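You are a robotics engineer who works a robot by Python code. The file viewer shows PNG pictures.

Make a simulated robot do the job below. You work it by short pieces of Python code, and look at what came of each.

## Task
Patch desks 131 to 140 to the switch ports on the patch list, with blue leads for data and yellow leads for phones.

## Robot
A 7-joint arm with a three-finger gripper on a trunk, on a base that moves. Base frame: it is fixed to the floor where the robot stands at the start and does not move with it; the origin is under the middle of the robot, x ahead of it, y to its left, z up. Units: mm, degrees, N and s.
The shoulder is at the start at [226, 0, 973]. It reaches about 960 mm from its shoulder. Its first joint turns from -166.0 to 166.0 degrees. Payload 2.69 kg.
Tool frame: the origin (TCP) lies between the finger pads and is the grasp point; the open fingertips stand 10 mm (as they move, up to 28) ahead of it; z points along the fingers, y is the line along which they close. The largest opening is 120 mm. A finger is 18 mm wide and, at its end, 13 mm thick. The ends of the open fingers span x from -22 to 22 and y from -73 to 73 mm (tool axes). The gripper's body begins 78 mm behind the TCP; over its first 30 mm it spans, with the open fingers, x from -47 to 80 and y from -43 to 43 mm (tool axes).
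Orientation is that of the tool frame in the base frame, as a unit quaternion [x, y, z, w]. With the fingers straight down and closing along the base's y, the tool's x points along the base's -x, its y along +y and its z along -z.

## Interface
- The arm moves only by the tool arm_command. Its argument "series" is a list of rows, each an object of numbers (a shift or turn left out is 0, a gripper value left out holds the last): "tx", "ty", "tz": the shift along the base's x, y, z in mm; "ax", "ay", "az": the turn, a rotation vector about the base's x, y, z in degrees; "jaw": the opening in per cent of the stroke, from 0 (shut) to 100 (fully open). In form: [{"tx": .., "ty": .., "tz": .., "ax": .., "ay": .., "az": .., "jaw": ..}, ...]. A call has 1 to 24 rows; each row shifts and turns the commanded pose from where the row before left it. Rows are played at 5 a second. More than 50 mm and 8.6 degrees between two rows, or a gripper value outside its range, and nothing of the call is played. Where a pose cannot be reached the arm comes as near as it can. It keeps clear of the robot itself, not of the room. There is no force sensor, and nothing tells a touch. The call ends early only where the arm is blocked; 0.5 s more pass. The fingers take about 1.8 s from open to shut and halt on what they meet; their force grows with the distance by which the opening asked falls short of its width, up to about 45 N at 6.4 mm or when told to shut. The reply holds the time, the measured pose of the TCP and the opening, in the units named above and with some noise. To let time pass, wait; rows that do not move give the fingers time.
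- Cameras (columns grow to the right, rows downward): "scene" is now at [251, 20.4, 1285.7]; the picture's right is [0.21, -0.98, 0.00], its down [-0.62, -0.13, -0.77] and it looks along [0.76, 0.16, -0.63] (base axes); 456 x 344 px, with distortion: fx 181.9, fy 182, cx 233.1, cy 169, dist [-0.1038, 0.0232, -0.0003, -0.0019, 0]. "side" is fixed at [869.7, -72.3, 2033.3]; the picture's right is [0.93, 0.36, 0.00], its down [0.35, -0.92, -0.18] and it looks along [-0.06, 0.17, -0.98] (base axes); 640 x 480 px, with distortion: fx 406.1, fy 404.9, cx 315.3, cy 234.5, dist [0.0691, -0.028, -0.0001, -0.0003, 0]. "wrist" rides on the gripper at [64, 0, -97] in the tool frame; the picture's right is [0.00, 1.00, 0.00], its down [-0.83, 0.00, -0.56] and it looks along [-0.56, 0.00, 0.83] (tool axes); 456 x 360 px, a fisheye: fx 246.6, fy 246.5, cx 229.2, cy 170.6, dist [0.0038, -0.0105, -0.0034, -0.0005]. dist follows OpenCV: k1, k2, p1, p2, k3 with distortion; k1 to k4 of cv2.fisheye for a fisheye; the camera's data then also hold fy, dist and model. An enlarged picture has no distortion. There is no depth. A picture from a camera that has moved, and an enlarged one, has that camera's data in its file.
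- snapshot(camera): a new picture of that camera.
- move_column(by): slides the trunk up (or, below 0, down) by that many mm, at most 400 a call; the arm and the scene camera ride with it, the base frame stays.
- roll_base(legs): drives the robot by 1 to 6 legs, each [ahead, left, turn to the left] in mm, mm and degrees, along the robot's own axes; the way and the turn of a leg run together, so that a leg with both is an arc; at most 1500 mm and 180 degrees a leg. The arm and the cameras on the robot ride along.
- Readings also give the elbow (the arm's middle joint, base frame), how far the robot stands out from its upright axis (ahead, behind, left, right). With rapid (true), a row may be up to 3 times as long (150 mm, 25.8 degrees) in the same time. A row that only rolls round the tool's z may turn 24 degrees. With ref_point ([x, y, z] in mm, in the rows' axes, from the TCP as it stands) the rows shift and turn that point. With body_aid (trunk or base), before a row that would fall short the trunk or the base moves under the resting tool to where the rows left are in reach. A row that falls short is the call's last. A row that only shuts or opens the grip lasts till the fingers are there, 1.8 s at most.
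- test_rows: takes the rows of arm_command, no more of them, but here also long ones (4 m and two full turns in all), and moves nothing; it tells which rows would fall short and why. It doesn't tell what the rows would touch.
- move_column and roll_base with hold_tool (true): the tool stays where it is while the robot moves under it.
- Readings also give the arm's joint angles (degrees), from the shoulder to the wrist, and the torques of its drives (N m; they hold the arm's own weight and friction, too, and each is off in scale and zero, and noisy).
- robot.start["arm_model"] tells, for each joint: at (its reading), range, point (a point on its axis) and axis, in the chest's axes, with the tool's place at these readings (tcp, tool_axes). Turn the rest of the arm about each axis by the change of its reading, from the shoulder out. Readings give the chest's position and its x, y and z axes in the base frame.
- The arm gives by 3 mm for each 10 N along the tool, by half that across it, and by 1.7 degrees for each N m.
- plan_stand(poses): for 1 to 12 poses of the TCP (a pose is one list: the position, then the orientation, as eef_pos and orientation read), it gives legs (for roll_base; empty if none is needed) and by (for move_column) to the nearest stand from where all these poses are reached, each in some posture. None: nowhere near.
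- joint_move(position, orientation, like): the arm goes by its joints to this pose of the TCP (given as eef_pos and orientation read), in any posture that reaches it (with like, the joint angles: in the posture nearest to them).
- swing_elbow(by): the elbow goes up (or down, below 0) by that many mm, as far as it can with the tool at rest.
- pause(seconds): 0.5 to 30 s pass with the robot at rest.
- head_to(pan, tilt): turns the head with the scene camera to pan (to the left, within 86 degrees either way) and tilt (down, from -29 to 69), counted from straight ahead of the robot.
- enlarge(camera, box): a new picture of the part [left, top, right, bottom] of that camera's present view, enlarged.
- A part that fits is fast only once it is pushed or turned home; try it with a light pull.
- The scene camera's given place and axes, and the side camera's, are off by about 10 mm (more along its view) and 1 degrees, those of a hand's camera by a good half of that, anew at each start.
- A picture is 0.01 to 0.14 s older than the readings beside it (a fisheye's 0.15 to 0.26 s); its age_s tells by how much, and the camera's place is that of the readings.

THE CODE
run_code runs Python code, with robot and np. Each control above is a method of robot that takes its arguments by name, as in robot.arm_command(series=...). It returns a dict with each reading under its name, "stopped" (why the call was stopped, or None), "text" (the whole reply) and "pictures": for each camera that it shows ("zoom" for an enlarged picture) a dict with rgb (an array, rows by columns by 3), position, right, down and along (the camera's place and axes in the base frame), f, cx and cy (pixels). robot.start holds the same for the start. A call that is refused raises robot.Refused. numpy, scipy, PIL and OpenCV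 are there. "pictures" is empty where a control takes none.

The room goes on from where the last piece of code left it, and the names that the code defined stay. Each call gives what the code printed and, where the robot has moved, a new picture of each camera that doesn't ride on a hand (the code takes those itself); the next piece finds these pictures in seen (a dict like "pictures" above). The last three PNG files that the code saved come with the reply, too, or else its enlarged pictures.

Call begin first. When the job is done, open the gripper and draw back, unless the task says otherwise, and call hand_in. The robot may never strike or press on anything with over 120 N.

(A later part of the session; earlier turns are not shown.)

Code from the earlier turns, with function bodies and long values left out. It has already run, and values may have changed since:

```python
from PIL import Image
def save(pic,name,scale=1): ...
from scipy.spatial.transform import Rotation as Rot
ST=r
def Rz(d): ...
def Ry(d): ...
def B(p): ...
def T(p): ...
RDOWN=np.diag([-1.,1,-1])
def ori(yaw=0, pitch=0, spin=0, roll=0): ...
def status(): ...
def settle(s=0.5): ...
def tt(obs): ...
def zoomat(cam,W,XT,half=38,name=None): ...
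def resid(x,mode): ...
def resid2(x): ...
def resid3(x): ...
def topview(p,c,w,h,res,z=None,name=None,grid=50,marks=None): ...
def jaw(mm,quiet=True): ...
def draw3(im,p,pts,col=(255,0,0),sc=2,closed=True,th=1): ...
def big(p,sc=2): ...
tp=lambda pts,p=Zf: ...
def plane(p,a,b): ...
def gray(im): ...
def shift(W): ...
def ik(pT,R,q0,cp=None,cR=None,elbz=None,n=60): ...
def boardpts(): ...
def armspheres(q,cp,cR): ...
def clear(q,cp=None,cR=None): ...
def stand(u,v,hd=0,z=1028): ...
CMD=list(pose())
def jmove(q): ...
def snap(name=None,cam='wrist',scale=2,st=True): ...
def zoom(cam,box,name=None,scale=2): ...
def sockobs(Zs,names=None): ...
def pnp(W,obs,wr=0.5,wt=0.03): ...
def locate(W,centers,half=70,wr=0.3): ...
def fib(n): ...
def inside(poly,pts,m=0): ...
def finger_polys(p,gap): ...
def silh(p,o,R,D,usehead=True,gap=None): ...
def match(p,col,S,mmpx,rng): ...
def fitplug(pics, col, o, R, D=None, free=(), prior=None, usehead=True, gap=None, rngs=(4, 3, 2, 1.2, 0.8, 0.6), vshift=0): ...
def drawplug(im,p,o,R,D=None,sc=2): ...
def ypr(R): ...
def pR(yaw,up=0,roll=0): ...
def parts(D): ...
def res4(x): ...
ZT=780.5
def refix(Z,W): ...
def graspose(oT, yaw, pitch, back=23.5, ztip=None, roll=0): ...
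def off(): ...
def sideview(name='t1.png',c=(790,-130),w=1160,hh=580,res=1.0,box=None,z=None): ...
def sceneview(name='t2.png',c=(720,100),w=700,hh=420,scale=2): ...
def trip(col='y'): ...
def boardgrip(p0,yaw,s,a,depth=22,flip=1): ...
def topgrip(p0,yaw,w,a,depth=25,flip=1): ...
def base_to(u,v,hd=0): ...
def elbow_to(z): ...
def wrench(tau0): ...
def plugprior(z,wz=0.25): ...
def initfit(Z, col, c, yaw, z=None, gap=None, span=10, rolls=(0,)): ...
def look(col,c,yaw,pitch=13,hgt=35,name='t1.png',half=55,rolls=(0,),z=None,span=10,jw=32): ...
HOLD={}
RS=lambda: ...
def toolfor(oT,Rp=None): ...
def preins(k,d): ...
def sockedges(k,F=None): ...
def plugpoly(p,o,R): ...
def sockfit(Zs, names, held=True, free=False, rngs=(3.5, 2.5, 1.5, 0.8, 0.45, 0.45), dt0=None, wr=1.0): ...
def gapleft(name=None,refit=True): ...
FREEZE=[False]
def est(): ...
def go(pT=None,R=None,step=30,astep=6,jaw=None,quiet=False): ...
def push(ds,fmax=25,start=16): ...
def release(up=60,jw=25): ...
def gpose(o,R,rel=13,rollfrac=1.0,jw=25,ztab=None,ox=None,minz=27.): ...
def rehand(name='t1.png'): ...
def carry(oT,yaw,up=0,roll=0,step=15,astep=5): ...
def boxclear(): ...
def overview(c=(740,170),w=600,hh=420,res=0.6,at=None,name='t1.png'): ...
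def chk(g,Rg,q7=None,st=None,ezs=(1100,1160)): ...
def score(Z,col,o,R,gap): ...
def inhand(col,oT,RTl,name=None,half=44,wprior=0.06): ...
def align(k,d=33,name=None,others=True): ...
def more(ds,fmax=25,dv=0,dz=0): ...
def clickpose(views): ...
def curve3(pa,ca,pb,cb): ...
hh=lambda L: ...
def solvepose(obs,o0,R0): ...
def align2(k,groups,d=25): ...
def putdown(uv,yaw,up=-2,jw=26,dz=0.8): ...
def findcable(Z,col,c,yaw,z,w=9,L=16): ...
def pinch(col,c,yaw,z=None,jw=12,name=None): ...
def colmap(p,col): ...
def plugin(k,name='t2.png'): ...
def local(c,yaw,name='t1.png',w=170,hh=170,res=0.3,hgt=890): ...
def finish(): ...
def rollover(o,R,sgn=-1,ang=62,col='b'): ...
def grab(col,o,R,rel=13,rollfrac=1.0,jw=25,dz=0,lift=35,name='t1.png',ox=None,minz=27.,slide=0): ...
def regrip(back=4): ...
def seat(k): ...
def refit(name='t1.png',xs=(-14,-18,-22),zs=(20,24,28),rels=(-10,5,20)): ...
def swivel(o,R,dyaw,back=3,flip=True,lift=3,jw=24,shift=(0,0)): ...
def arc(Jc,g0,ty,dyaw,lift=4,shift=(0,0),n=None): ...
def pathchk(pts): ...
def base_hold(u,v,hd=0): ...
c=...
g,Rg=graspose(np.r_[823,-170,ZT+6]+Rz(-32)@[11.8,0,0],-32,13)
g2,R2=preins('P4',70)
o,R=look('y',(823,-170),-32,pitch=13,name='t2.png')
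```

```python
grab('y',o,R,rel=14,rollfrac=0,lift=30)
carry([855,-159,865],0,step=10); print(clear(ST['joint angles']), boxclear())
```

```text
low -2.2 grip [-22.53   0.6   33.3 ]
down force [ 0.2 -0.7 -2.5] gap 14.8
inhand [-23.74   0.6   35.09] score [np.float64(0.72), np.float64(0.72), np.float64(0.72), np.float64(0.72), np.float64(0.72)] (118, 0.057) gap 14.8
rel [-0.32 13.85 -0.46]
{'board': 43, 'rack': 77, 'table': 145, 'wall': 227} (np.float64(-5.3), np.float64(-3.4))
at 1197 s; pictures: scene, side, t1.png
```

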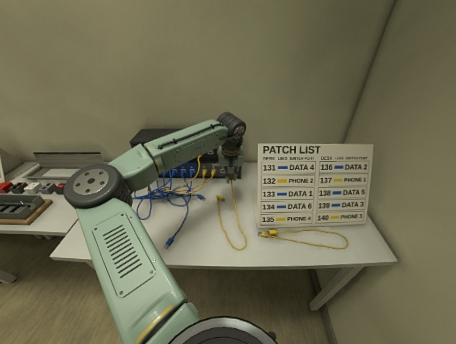

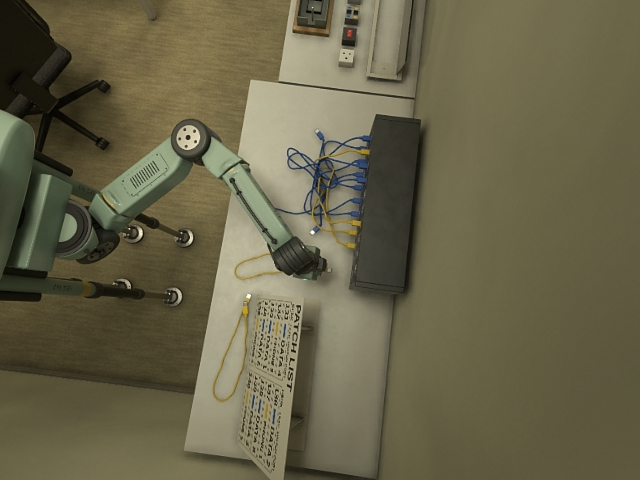

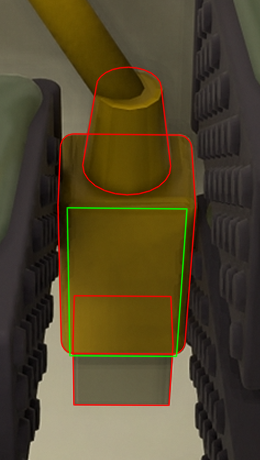

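```python
seat('P4')
status(); print(clear(ST['joint angles']))
```

```text
inhand [-24.13   0.54  35.14] score [np.float64(0.65), np.float64(0.65), np.float64(0.65), np.float64(0.65), np.float64(0.65)] (106, 0.054) gap 14.8
rel [-0.66 11.16 -0.45]
box/finger beyond face (np.float64(-0.0), np.float64(-3.5))
{'board': 50, 'rack': 29, 'table': 121, 'wall': 179}
plug in hand moved [-0.28 -0.01 -0.14] [ 0.13 -2.65 -0.17] (94, 0.055)
cam corr [2.55 0.16 0.56] [-0.02  0.02 -0.  ] ({'P4': 68}, 0.062)
plug vs socket [-29.78   0.12   1.01] ypr [ 0.25 -2.55 -0.08] tilt 0.0
F -11:[-1  0  0] -8:[ 3  0 -1] -4:[6 0 1] -1:[10 -1 -1] 1.5:[ 8  0 -1] 3.5:[13  0 -1] gap 14.8
gap left -0.0 slip [ 0.3 -0.2  0.4] [-0.5  1.8 -0. ]
F 0:[ 0  1 -2] -2:[-4  1  0] gap 14.8
gap left 0.1 slip [ 0.2 -0.2  0.5] [-0.5  1.9 -0.1]
P4 done
t 1215 T [ 872.19 -161.84  914.5 ] err [-0.37 -3.09  0.36] [-0.06 -0.33  0.27] gap 25.3 q [-44 103  87  84 -93 -84 -43] elb [ 526.   48. 1108.]
{'board': 55, 'rack': 26, 'table': 166, 'wall': 176}
at 1215 s; pictures: scene, side, t2.png
```

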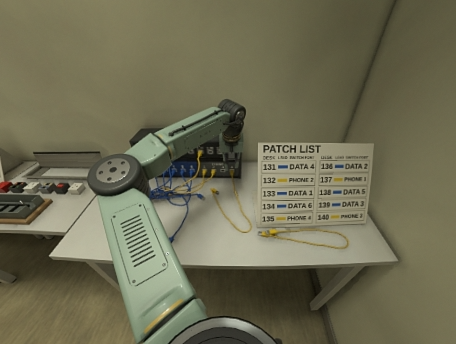

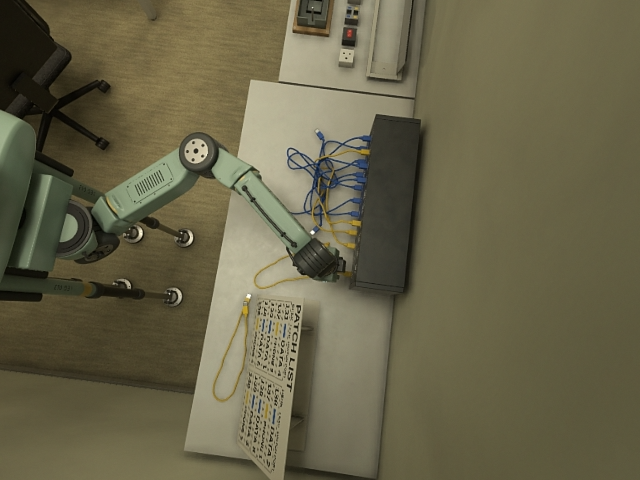

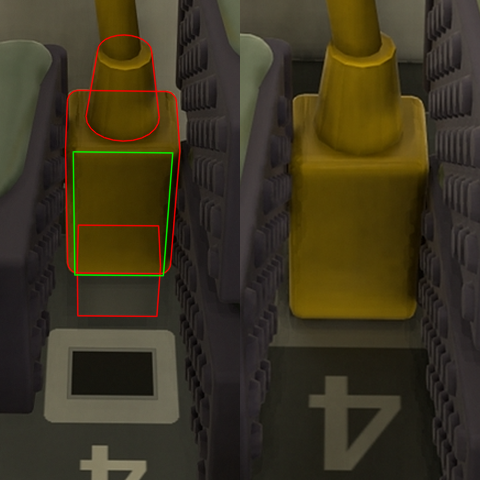

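```python
go([820,-130,980],ori(0,0),quiet=True); elbow_to(1150)
overview(c=(730,-140),w=400,hh=380,res=0.45,at=[760,-110,1010],name='t1.png')
go([620,-200,1000],ori(0,0),jaw=60,quiet=True); go([590,-290,930],ori(0,-5),quiet=True); print(clear(ST['joint angles'])); status()
W=snap(); Z=zoomat('wrist',W,[622,-290,ZT+8],70); save(Z,'t2.png',1.6); topview(Z,(622,-290),160,100,0.2,name='t3.png',grid=20)
```

```text
{'board': 118, 'rack': 297, 'table': 183, 'wall': 377}
t 1220 T [ 588.22 -291.32  929.5 ] err [-1.78 -1.32 -0.5 ] [ 0.12 -0.05  0.25] gap 72.1 q [ -46  108   77  123 -117  -92  -79] elb [ 508.   52. 1149.]
at 1221 s; pictures: scene, side, t1.png, t2.png, t3.png
```

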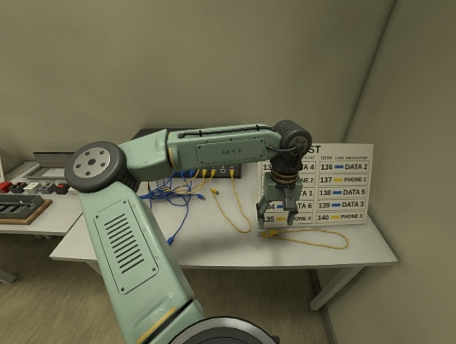

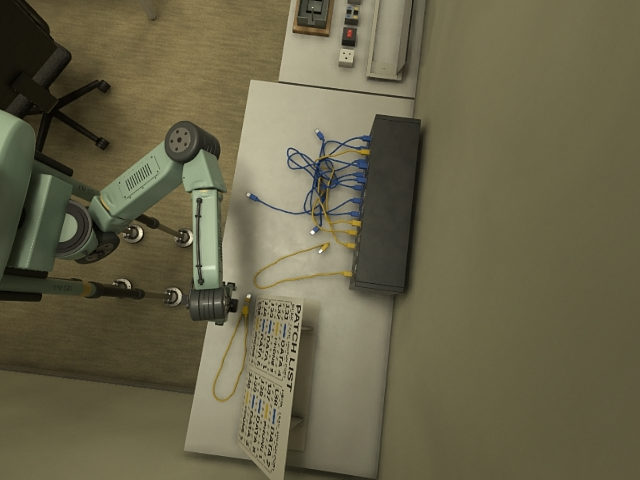

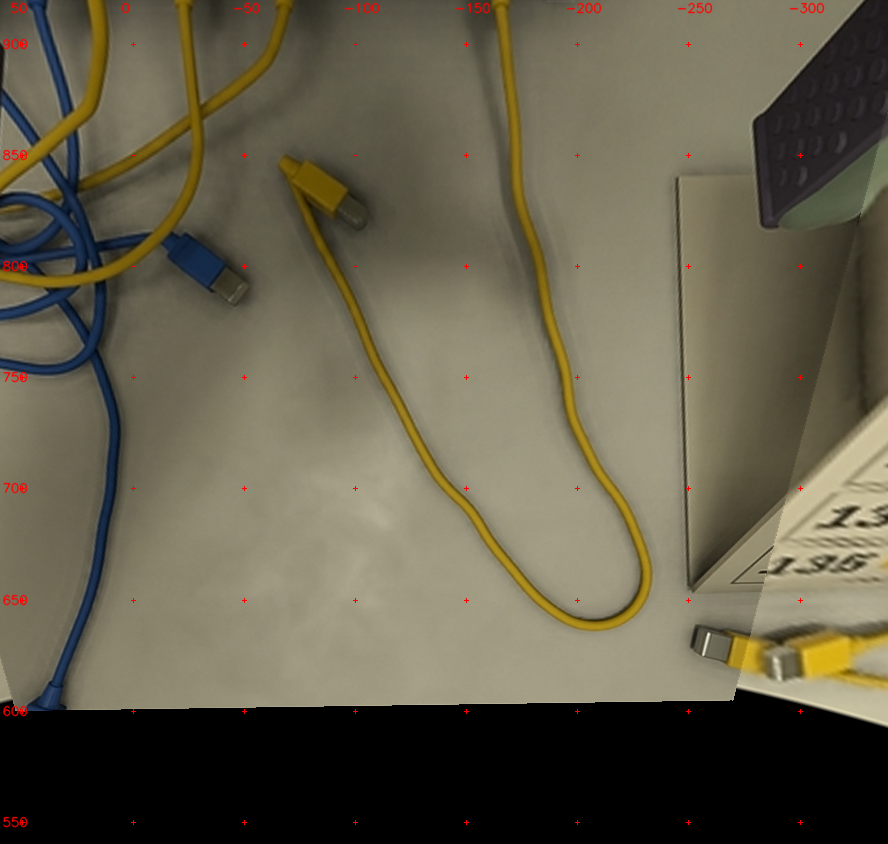

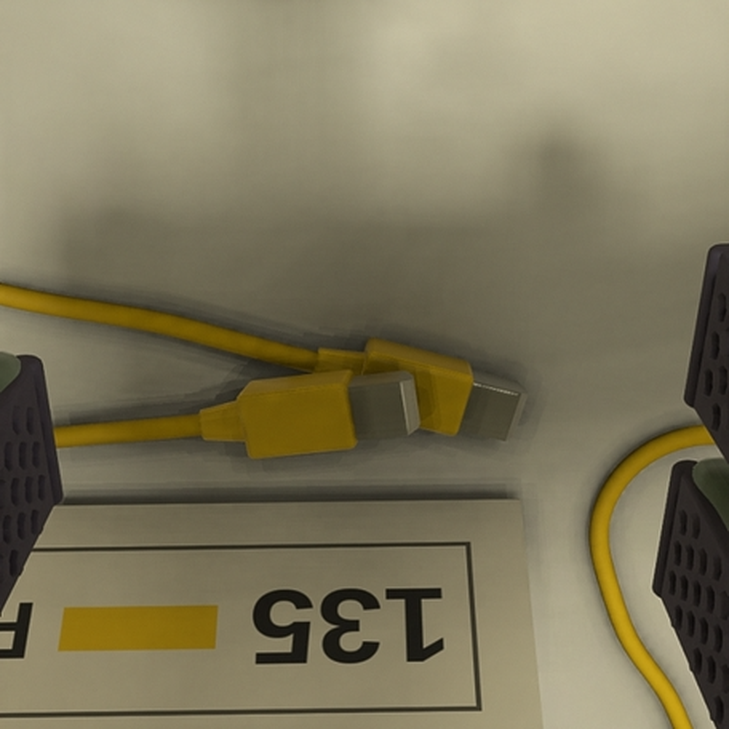

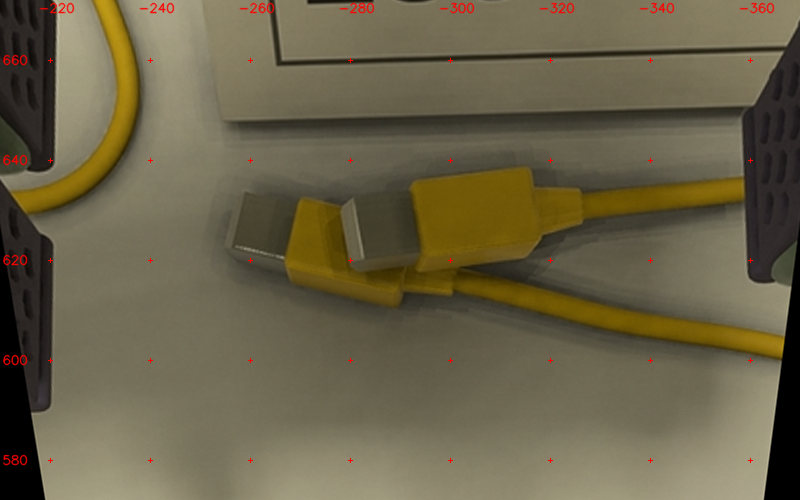

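```python
go([640,-180,980],ori(10,0),jaw=40/1.2,quiet=True); go([770,-100,920],ori(25,0),quiet=True)
g,y=pinch('y',(788,-97),25,name='t2.png')
go(g+[-5,0,25],step=10,quiet=True); go(g+[-30,0,75],step=12,quiet=True); print(ST['finger_gap'])
W=snap('t1.png'); S=snap(cam='scene'); ZS=zoomat('scene',S,[790,-90,830],40); save(ZS,'t3.png',1.6)
```

```text
cable [787.92 -96.82 783.5 ] 25.0
gap 2.3
2.3
at 1232 s; pictures: scene, side, t2.png, t1.png, t3.png
```

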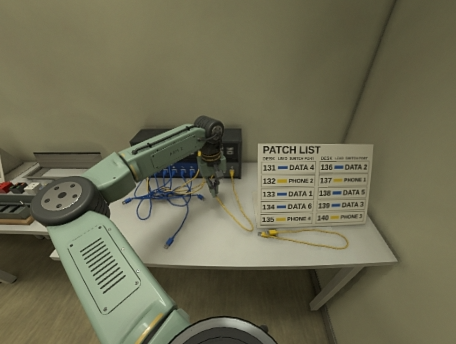

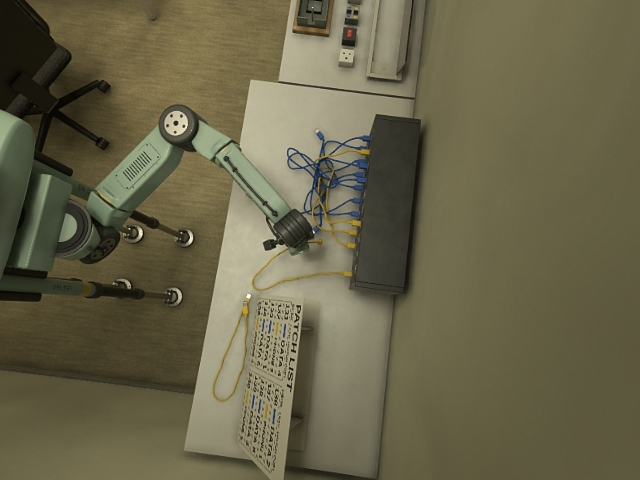

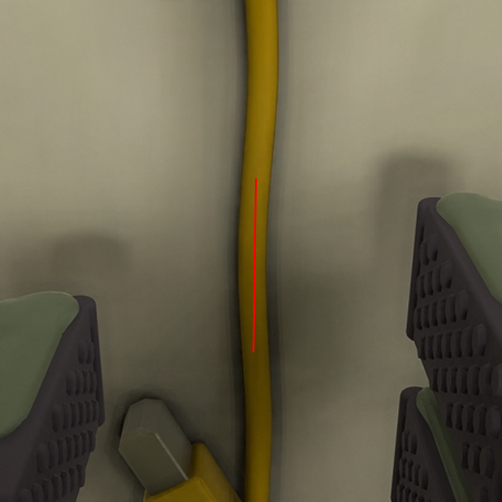

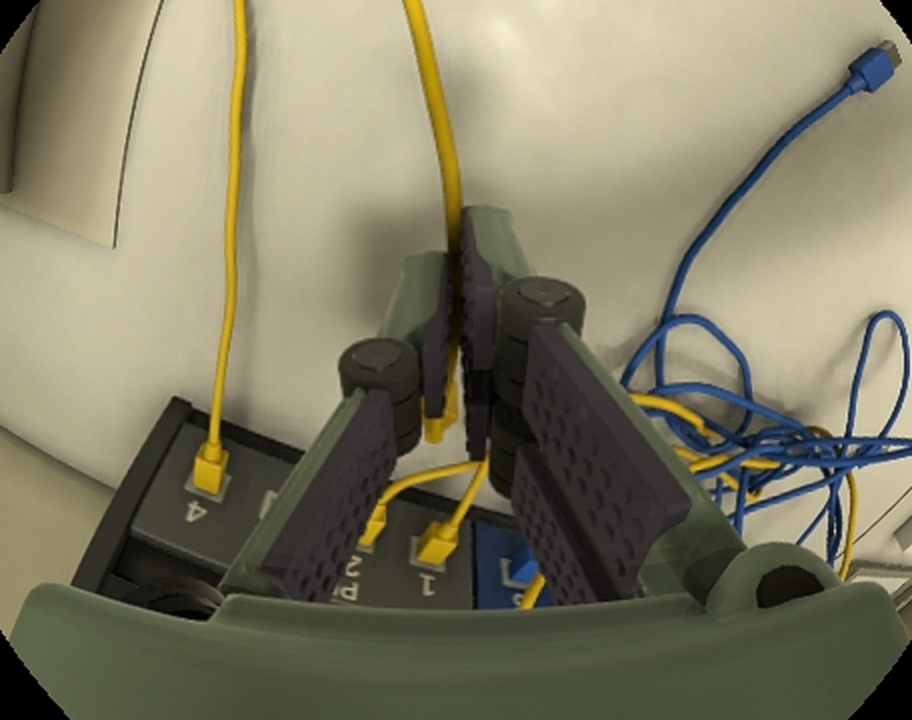

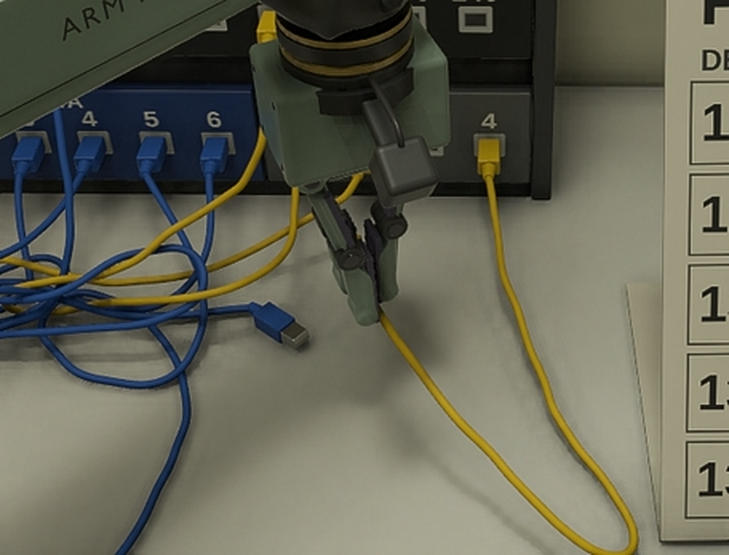

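```python
go([800,-152,875],ori(22,0),step=14,quiet=True); go([800,-152,858],step=8,quiet=True); FREEZE[0]=True
go([782,-137,850],step=7,quiet=True); go([768,-126,830],step=7,quiet=True); go([760,-124,810.5],step=7,quiet=True); print(ST['finger_gap']); jaw(14)
go([760,-124,880],step=15,quiet=True); FREEZE[0]=False
go([800,-110,920],ori(0,0),jaw=50,quiet=True); W=snap(); Z=zoomat('wrist',W,[825,-105,ZT+6],70); topview(Z,(815,-105),160,140,0.2,name='t1.png',grid=20)
```

```text
2.3
at 1242 s; pictures: scene, side, t1.png
```

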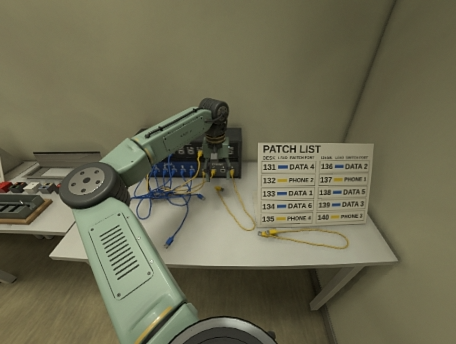

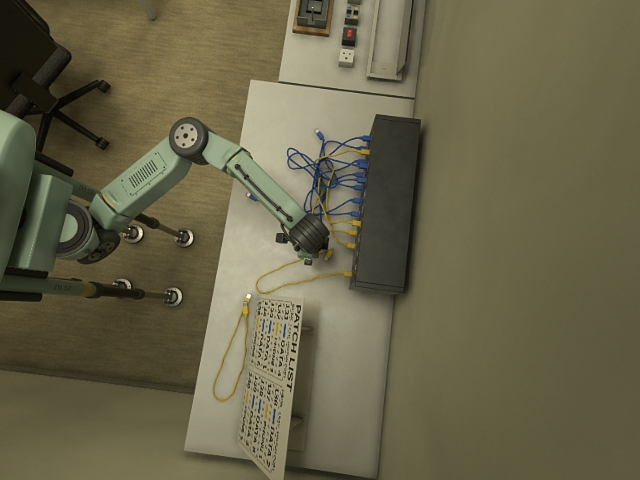

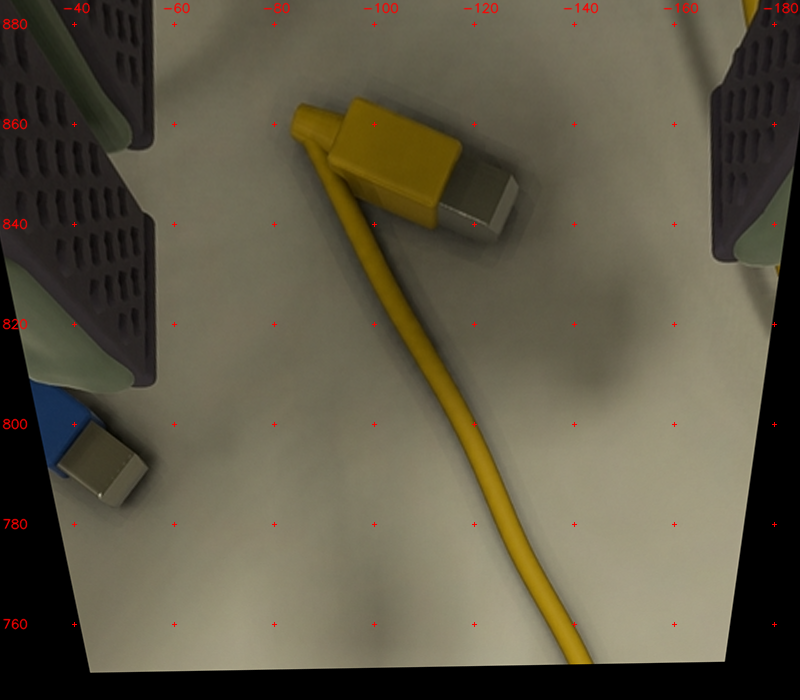

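```python
go([810,-100,930],ori(-70,0),jaw=32/1.2,quiet=True)
g,Rg=graspose(np.r_[851,-104,ZT+6]+Rz(-114)@[11.8,0,0],-114,4); chk(g,Rg,70,None,ezs=(1130,)); print(g)
cam=g+T(Rg@[72,0,-105]); print('cam',cam)
```

```text
None 1130 [ -41  109  115   72 -121  -74   92] err 0.0 margin 15 {'board': 139, 'rack': 12, 'table': 64, 'wall': 162}
[856.43 -91.79 810.27]
cam [888.63 -19.49 909.99]
at 1245 s; pictures: scene, side
```

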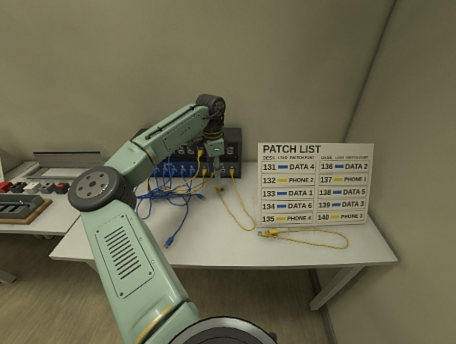

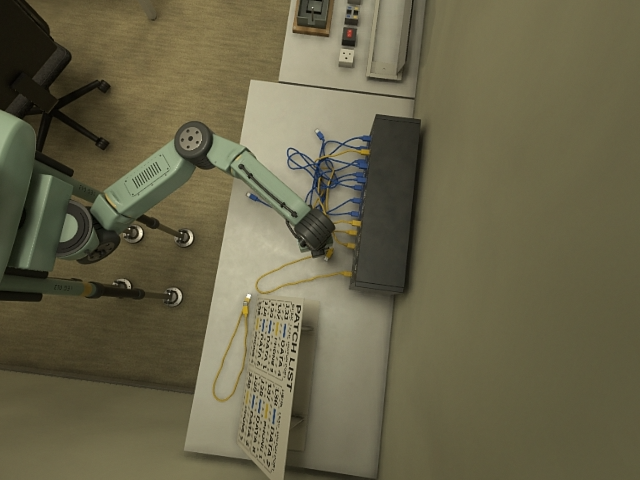

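```python
go([800,-110,930],ori(0,0),quiet=True); go([835,-115,875],ori(66,0),jaw=34/1.2,quiet=True); print(clear(ST['joint angles']))
W=snap(); Z=zoomat('wrist',W,[850,-104,ZT+6],50)
o,R,q=initfit(Z,'y',(849,-104),-114,None,ST['finger_gap'],10,(0,)); print(T(o),ypr(R),q)
Image.fromarray(drawplug(big(Z,1.5),Z,o,R,sc=1.5)).save('t1.png')
```

```text
{'board': 51, 'rack': 47, 'table': 129, 'wall': 196}
[ 847.91 -115.27  785.98] [-114.01    1.11    0.84] (115, 0.049)
at 1251 s; pictures: scene, side, t1.png
```

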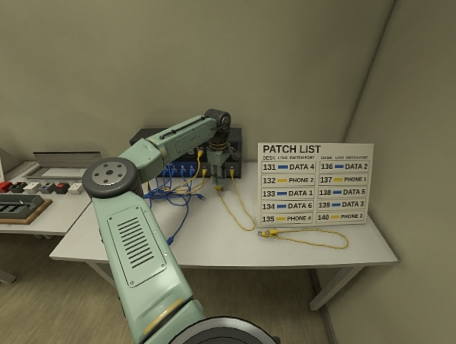

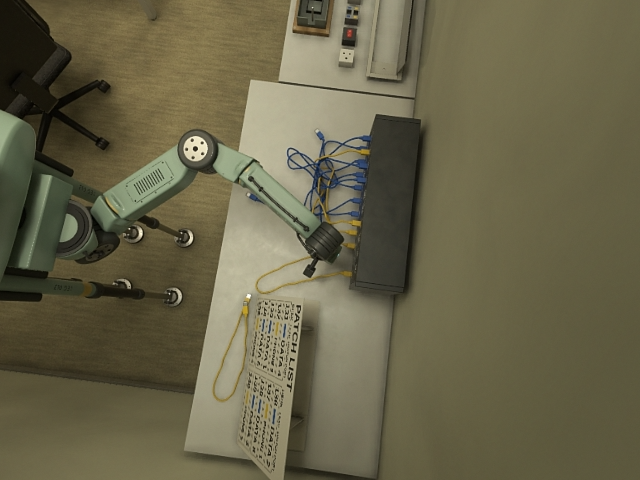

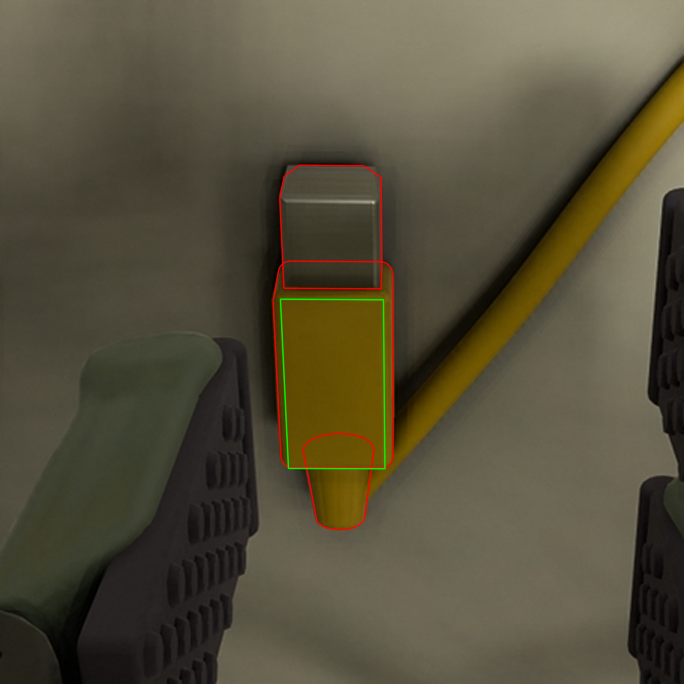

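```python
y=ypr(R)[0]; c=T(o-R[:,0]*11); Rg=ori(y+180,0); g=np.r_[c[:2],ZT+6.0+28]+T(Rg[:,1])*-0.6
g=g-off(); go(g+[0,0,20],Rg,jaw=24/1.2,quiet=True); jaw(24); FREEZE[0]=True; t0=np.array(ST['joint torques']); go(g,step=5,quiet=True); settle(); print(wrench(t0),clear(ST['joint angles'])); print('gap',jaw(0))
go(g+[-3,0,25],step=8,quiet=True); FREEZE[0]=False; print(ST['finger_gap'])
W=snap('t1.png')
HOLD.update(col='y',o=(o-B(g+off()))@Rg,R=Rg.T@R); print(HOLD['o'])
```

```text
[ 0.55  0.14 -0.79] {'board': 91, 'rack': 26, 'table': 69, 'wall': 175}
gap 14.7
14.7
[12.26  0.27 29.15]
at 1256 s; pictures: scene, side, t1.png
```

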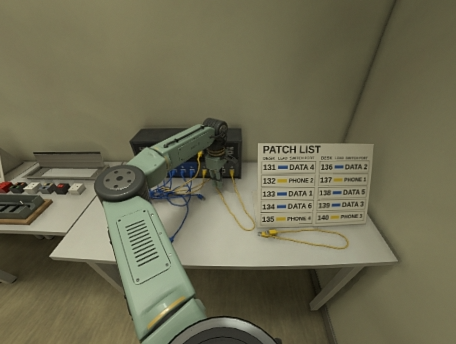

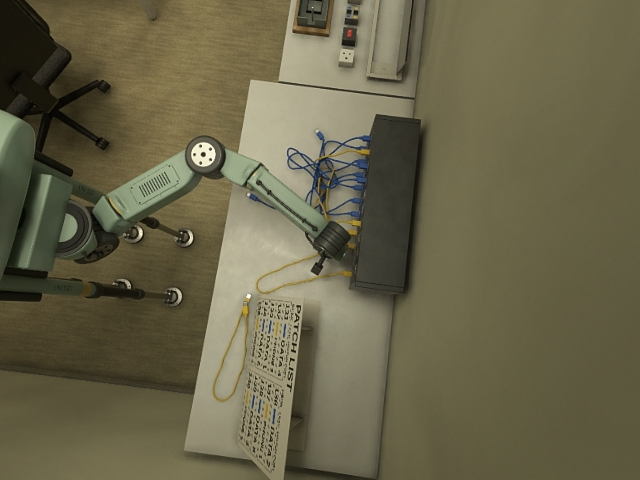

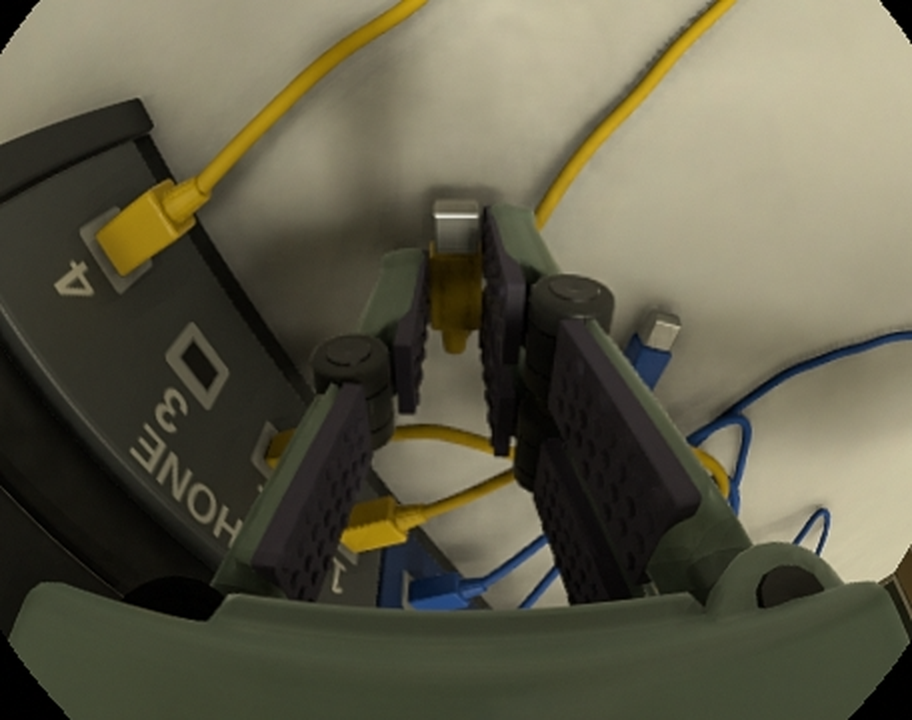

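```python
go([810,-95,920],step=14,quiet=True); go([730,-80,1020],step=14,quiet=True); print(clear(ST['joint angles']))
go([700,-60,1025],ori(-15,0),step=14,astep=6,quiet=True); go([680,-30,1010],ori(-100,0),step=14,astep=6,quiet=True); status()
W=snap('t1.png'); sceneview('t2.png',c=(700,-60),w=500,hh=400)
```

```text
{'board': 145, 'rack': 180, 'table': 275, 'wall': 300}
t 1267 T [ 677.91  -33.28 1009.9 ] err [-2.09 -3.28 -0.1 ] [-0.19 -0.13  0.04] gap 14.7 q [ -72  107   70  104 -112 -104   63] elb [ 381.  147. 1143.]
at 1267 s; pictures: scene, side, t1.png, t2.png
```

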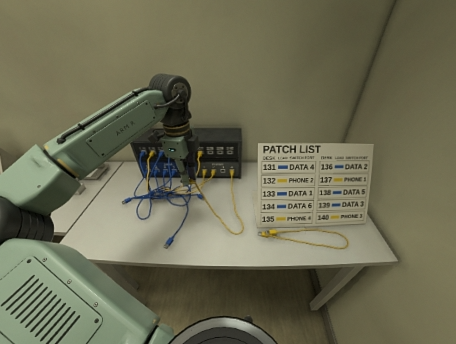

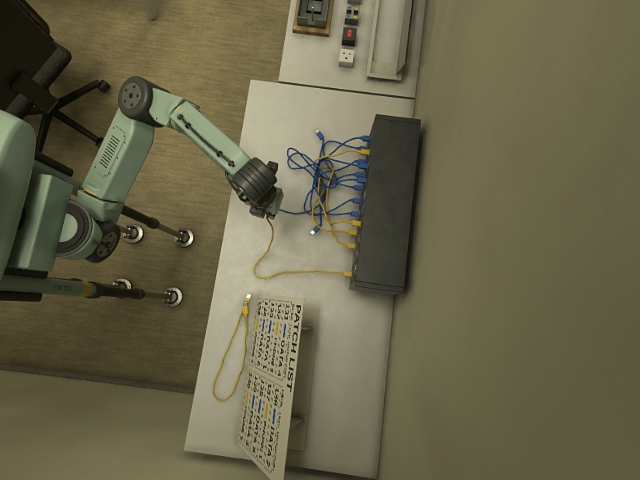

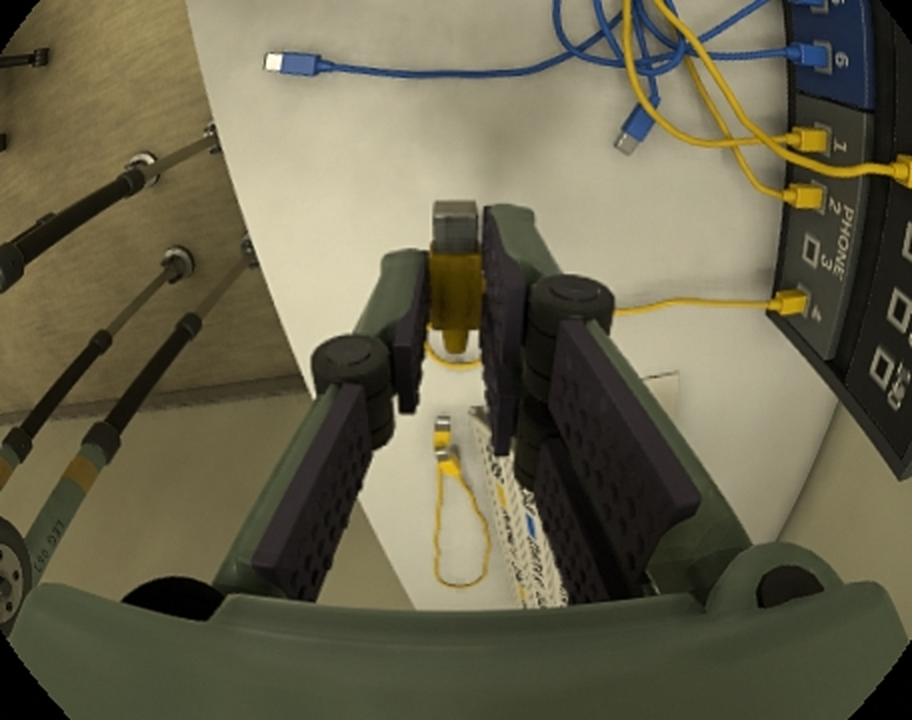

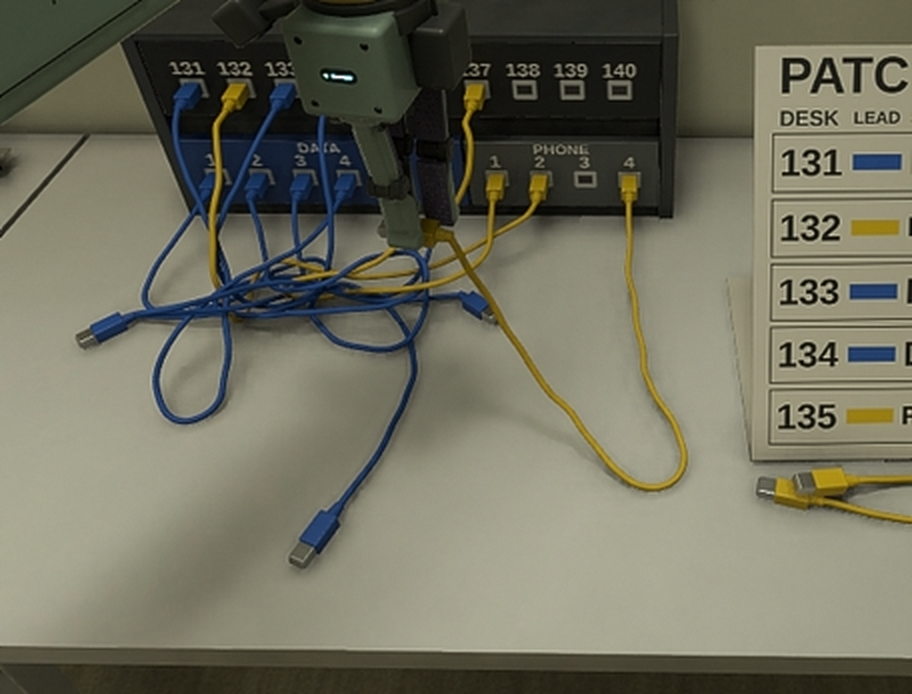

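```python
go([640,60,920],ori(-95,0),step=14,quiet=True); go([610,130,850],ori(-90,0),step=12,quiet=True)
go([668,105,830],ori(-104,0),step=10,quiet=True); settle(); est(); FREEZE[0]=True
go(np.array([672,98,ZT+6.3+28])-off(),step=5,quiet=True); jaw(18); settle(); W=snap('t1.png'); jaw(26)
go(T(CMD[0])+[0,0,50],step=10,quiet=True); FREEZE[0]=False
go([680,80,900],ori(-10,0),quiet=True); elbow_to(1130)
o,R=look('y',(672,98),76,pitch=8,name='t2.png',span=14)
sceneview('t3.png',c=(700,-20),w=500,hh=400)
```

```text
t 1288 T [669.45  79.12 845.5 ] err [ 1.14 -4.11 -1.09] [ 0.34 -0.11 -0.01] gap 31.4 q [ -82  108   96  111  -97  -80 -103] elb [ 329.  168. 1146.]
plug [673.26 107.6  784.67] [77.29 -0.89 -0.26] (139, 0.045)
at 1288 s; pictures: scene, side, t1.png, t2.png, t3.png
```

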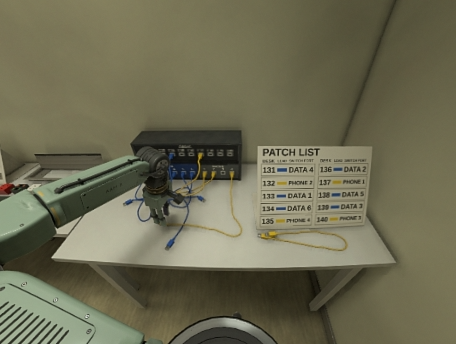

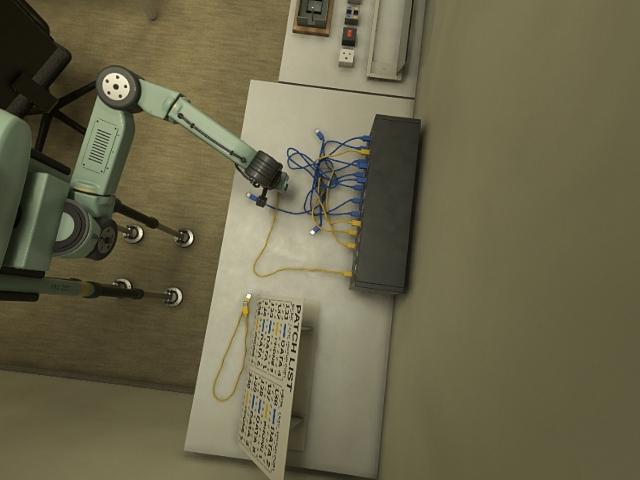

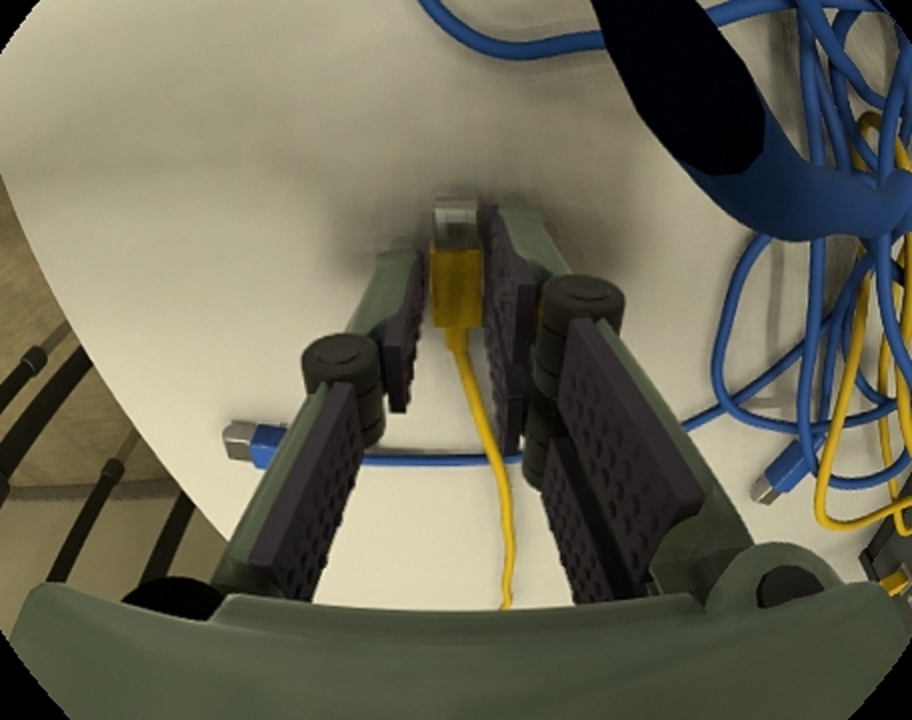

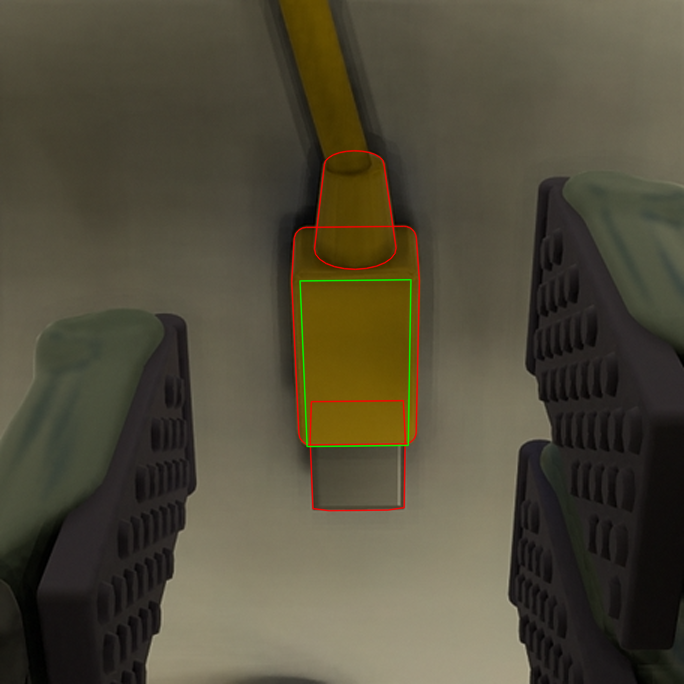

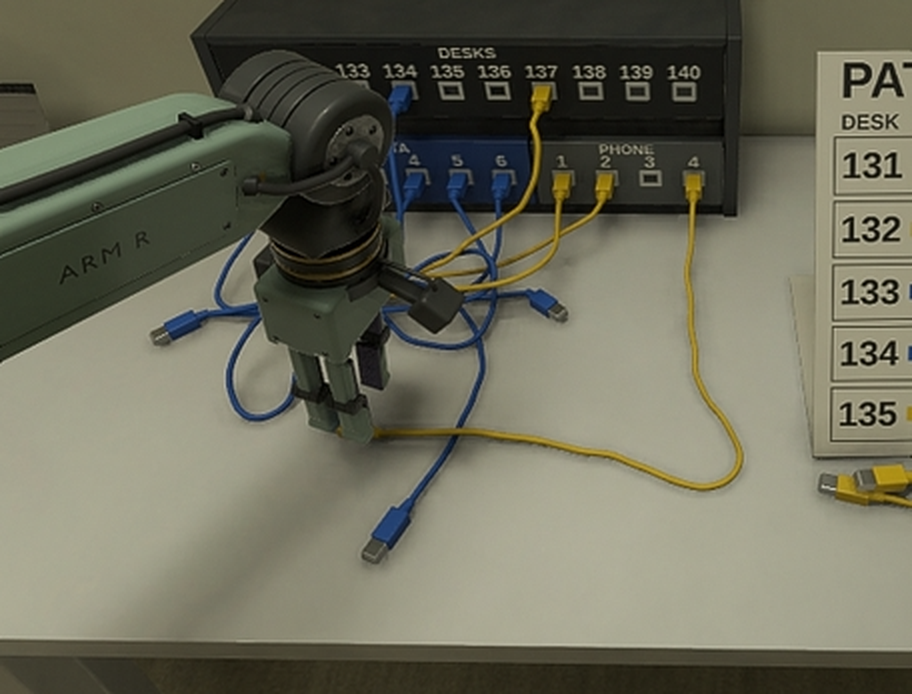

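```python
go([650,60,930],ori(40,0),quiet=True); go([610,-150,960],ori(-30,0),quiet=True); go([612,-305,900],ori(-84,0),jaw=34/1.2,quiet=True); go([622,-312,868],step=12,quiet=True); status(); print(clear(ST['joint angles']))
W=snap(); Z=zoomat('wrist',W,[626,-300,ZT+12],55)
def fit3(Z,col,c,z,yaw,ups,rolls):
    out=[]; gap=ST['finger_gap']
    for up in ups:
        for rl in rolls:
          for dz in (-3,3):
            R0=pR(yaw,up,rl); o0=B(np.r_[c,z+dz])+R0[:,0]*11.8
            o,R,_,q,_=fitplug([Z],col,o0,R0,gap=gap,prior=lambda o,R:np.r_[(o-o0)*0.03,Rot.from_matrix(R@R0.T).as_rotvec(degrees=True)*0.01],rngs=(4,2.5,1.5,1.0,0.6))
            out.append((score(Z,col,o,R,gap),o,R,q))
    out.sort(key=lambda a:-a[0])
    for sc,o,R,q in out[:4]: print(round(sc,2),T(o),ypr(R),q)
    return out[0][1],out[0][2]
o,R=fit3(Z,'y',(627,-305),ZT+13,96,(10,22),(-10,10))
Image.fromarray(drawplug(big(Z,1.7),Z,o,R,sc=1.7)).save('t1.png')
```

```text
t 1297 T [ 621.21 -316.62  866.6 ] err [-0.79 -4.62 -1.4 ] [0.1  0.24 0.02] gap 33.7 q [ -40  101   84  122 -102  -90    2] elb [ 538.   36. 1095.]
{'board': 64, 'rack': 279, 'table': 121, 'wall': 353}
0.74 [ 623.93 -293.84  795.09] [100.47   7.54  -3.43] (113, 0.041)
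0.74 [ 623.92 -293.84  795.12] [100.48   7.62  -3.41] (113, 0.042)
0.74 [ 623.93 -293.82  795.24] [100.42   7.74  -3.14] (114, 0.047)
0.74 [ 623.93 -293.86  795.04] [100.47   7.55  -3.44] (113, 0.042)
at 1297 s; pictures: scene, side, t1.png
```

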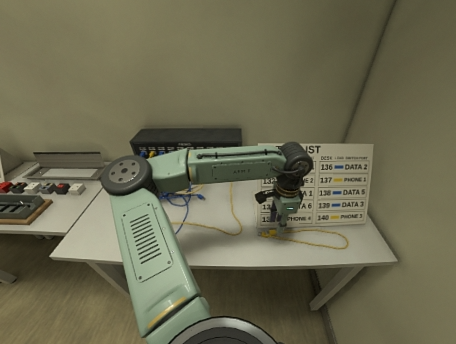

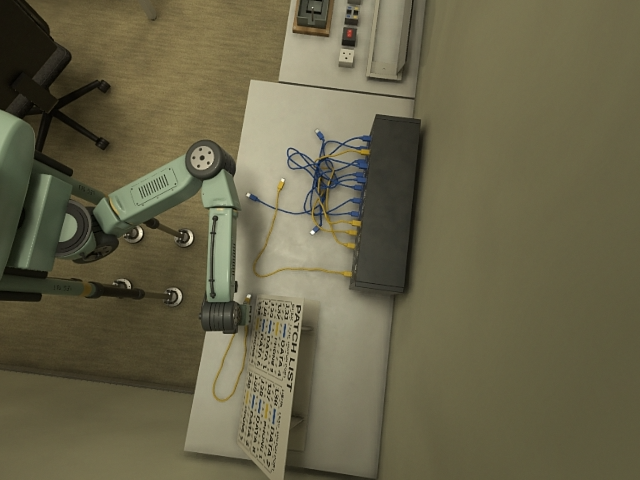

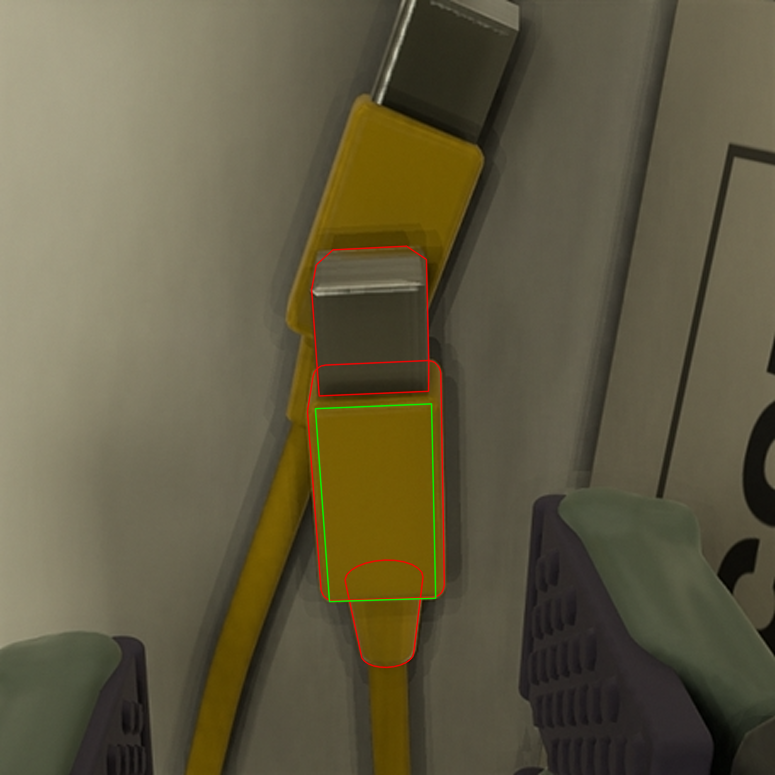

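```python
g,Rg,ot=gpose(o,R,14,0,20,ZT+5,None,27.); print(g,ot)
C=np.array([[x,s*yy,28.] for s,xs in((-1,(-9,9)),(1,(-22,22))) for x in xs for yy in(10,23)]); print(T(B(g)+C@Rg.T).round(1))
for st in [(20,-170),(20,-280),(0,-330),(-30,-330)]: chk(g,Rg,-165,st,ezs=(1130,))
HOLD.update(col='y',o=ot,R=Rg.T@R); g2,R2=preins('P3',0)
for st in [(20,-280),(0,-330),(-30,-330)]: chk(g2,R2,-30,st,ezs=(1130,))
```

```text
[ 630.59 -326.6   819.63] [-22.08   0.6   35.1 ]
[[ 637.  -306.4  796.9]
 [ 649.8 -304.1  796.9]
 [ 640.1 -322.9  790.3]
 [ 652.9 -320.5  790.3]
 [ 615.2 -298.2  801.7]
 [ 602.4 -300.5  801.7]
 [ 622.6 -338.4  785.5]
 [ 609.8 -340.8  785.5]]
(20, -170) 1130 [ -23  106  101  111 -103  -96 -185] err 0.0 margin -13 {'board': 28, 'rack': 274, 'table': 68, 'wall': 258}
(20, -280) 1130 [ -41  106   99  120  -98  -96 -177] err 0.0 margin -5 {'board': 28, 'rack': 283, 'table': 68, 'wall': 258}
(0, -330) 1130 [ -47  106  100  119  -96  -96 -170] err 0.0 margin 2 {'board': 28, 'rack': 283, 'table': 68, 'wall': 258}
(-30, -330) 1130 [ -45  106  101  113  -96  -95 -166] err 0.0 margin 6 {'board': 28, 'rack': 283, 'table': 68, 'wall': 258}
(20, -280) 1130 [ -49  106  105   74 -101  -69  -23] err 0.0 margin 18 {'board': 85, 'rack': -1, 'table': 107, 'wall': 149}
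(0, -330) 1130 [ -47  107  110   63 -108  -67  -13] err 0.0 margin 17 {'board': 84, 'rack': -1, 'table': 107, 'wall': 149}
(-30, -330) 1130 [ -39  108  119   52 -117  -66   -6] err 0.0 margin 16 {'board': 80, 'rack': -1, 'table': 107, 'wall': 149}
at 1297 s; pictures: none, as the robot has not moved
```

```python
y=ypr(R)[0]; c=T(o-R[:,0]*9); Rg=ori(y-180,0); g0=np.r_[c[:2],ZT+11+28]+T(Rg[:,1])*-0.6
jaw(21); go(g0-off()+[0,0,25],Rg,quiet=True); settle(); est(); g=g0-off(); FREEZE[0]=True; go(g+[0,0,10],step=8,quiet=True); t0=np.array(ST['joint torques']); go(g,step=4,quiet=True); settle(); print(wrench(t0),clear(ST['joint angles'])); status(); print(g0)
W=snap('t2.png'); print('gap',jaw(0))
go(g+[-3,0,20],step=8,quiet=True); FREEZE[0]=False; print(ST['finger_gap'])
W=snap('t1.png')
HOLD.update(col='y',o=(o+[0,0,2]-B(g0))@Rg,R=Rg.T@R); print(HOLD['o'])
```

```text
[-0.1   0.3   0.07] {'board': 40, 'rack': 273, 'table': 74, 'wall': 365}
t 1301 T [ 624.42 -303.81  818.9 ] err [-0.59 -4.53 -2.02] [0.08 0.08 0.16] gap 20.4 q [-42  98  90 124 -97 -86  -2] elb [ 534.   47. 1076.]
[ 624.96 -302.72  819.5 ]
gap 14.6
14.6
[ 8.92  0.6  22.41]
at 1304 s; pictures: scene, side, t2.png, t1.png
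```

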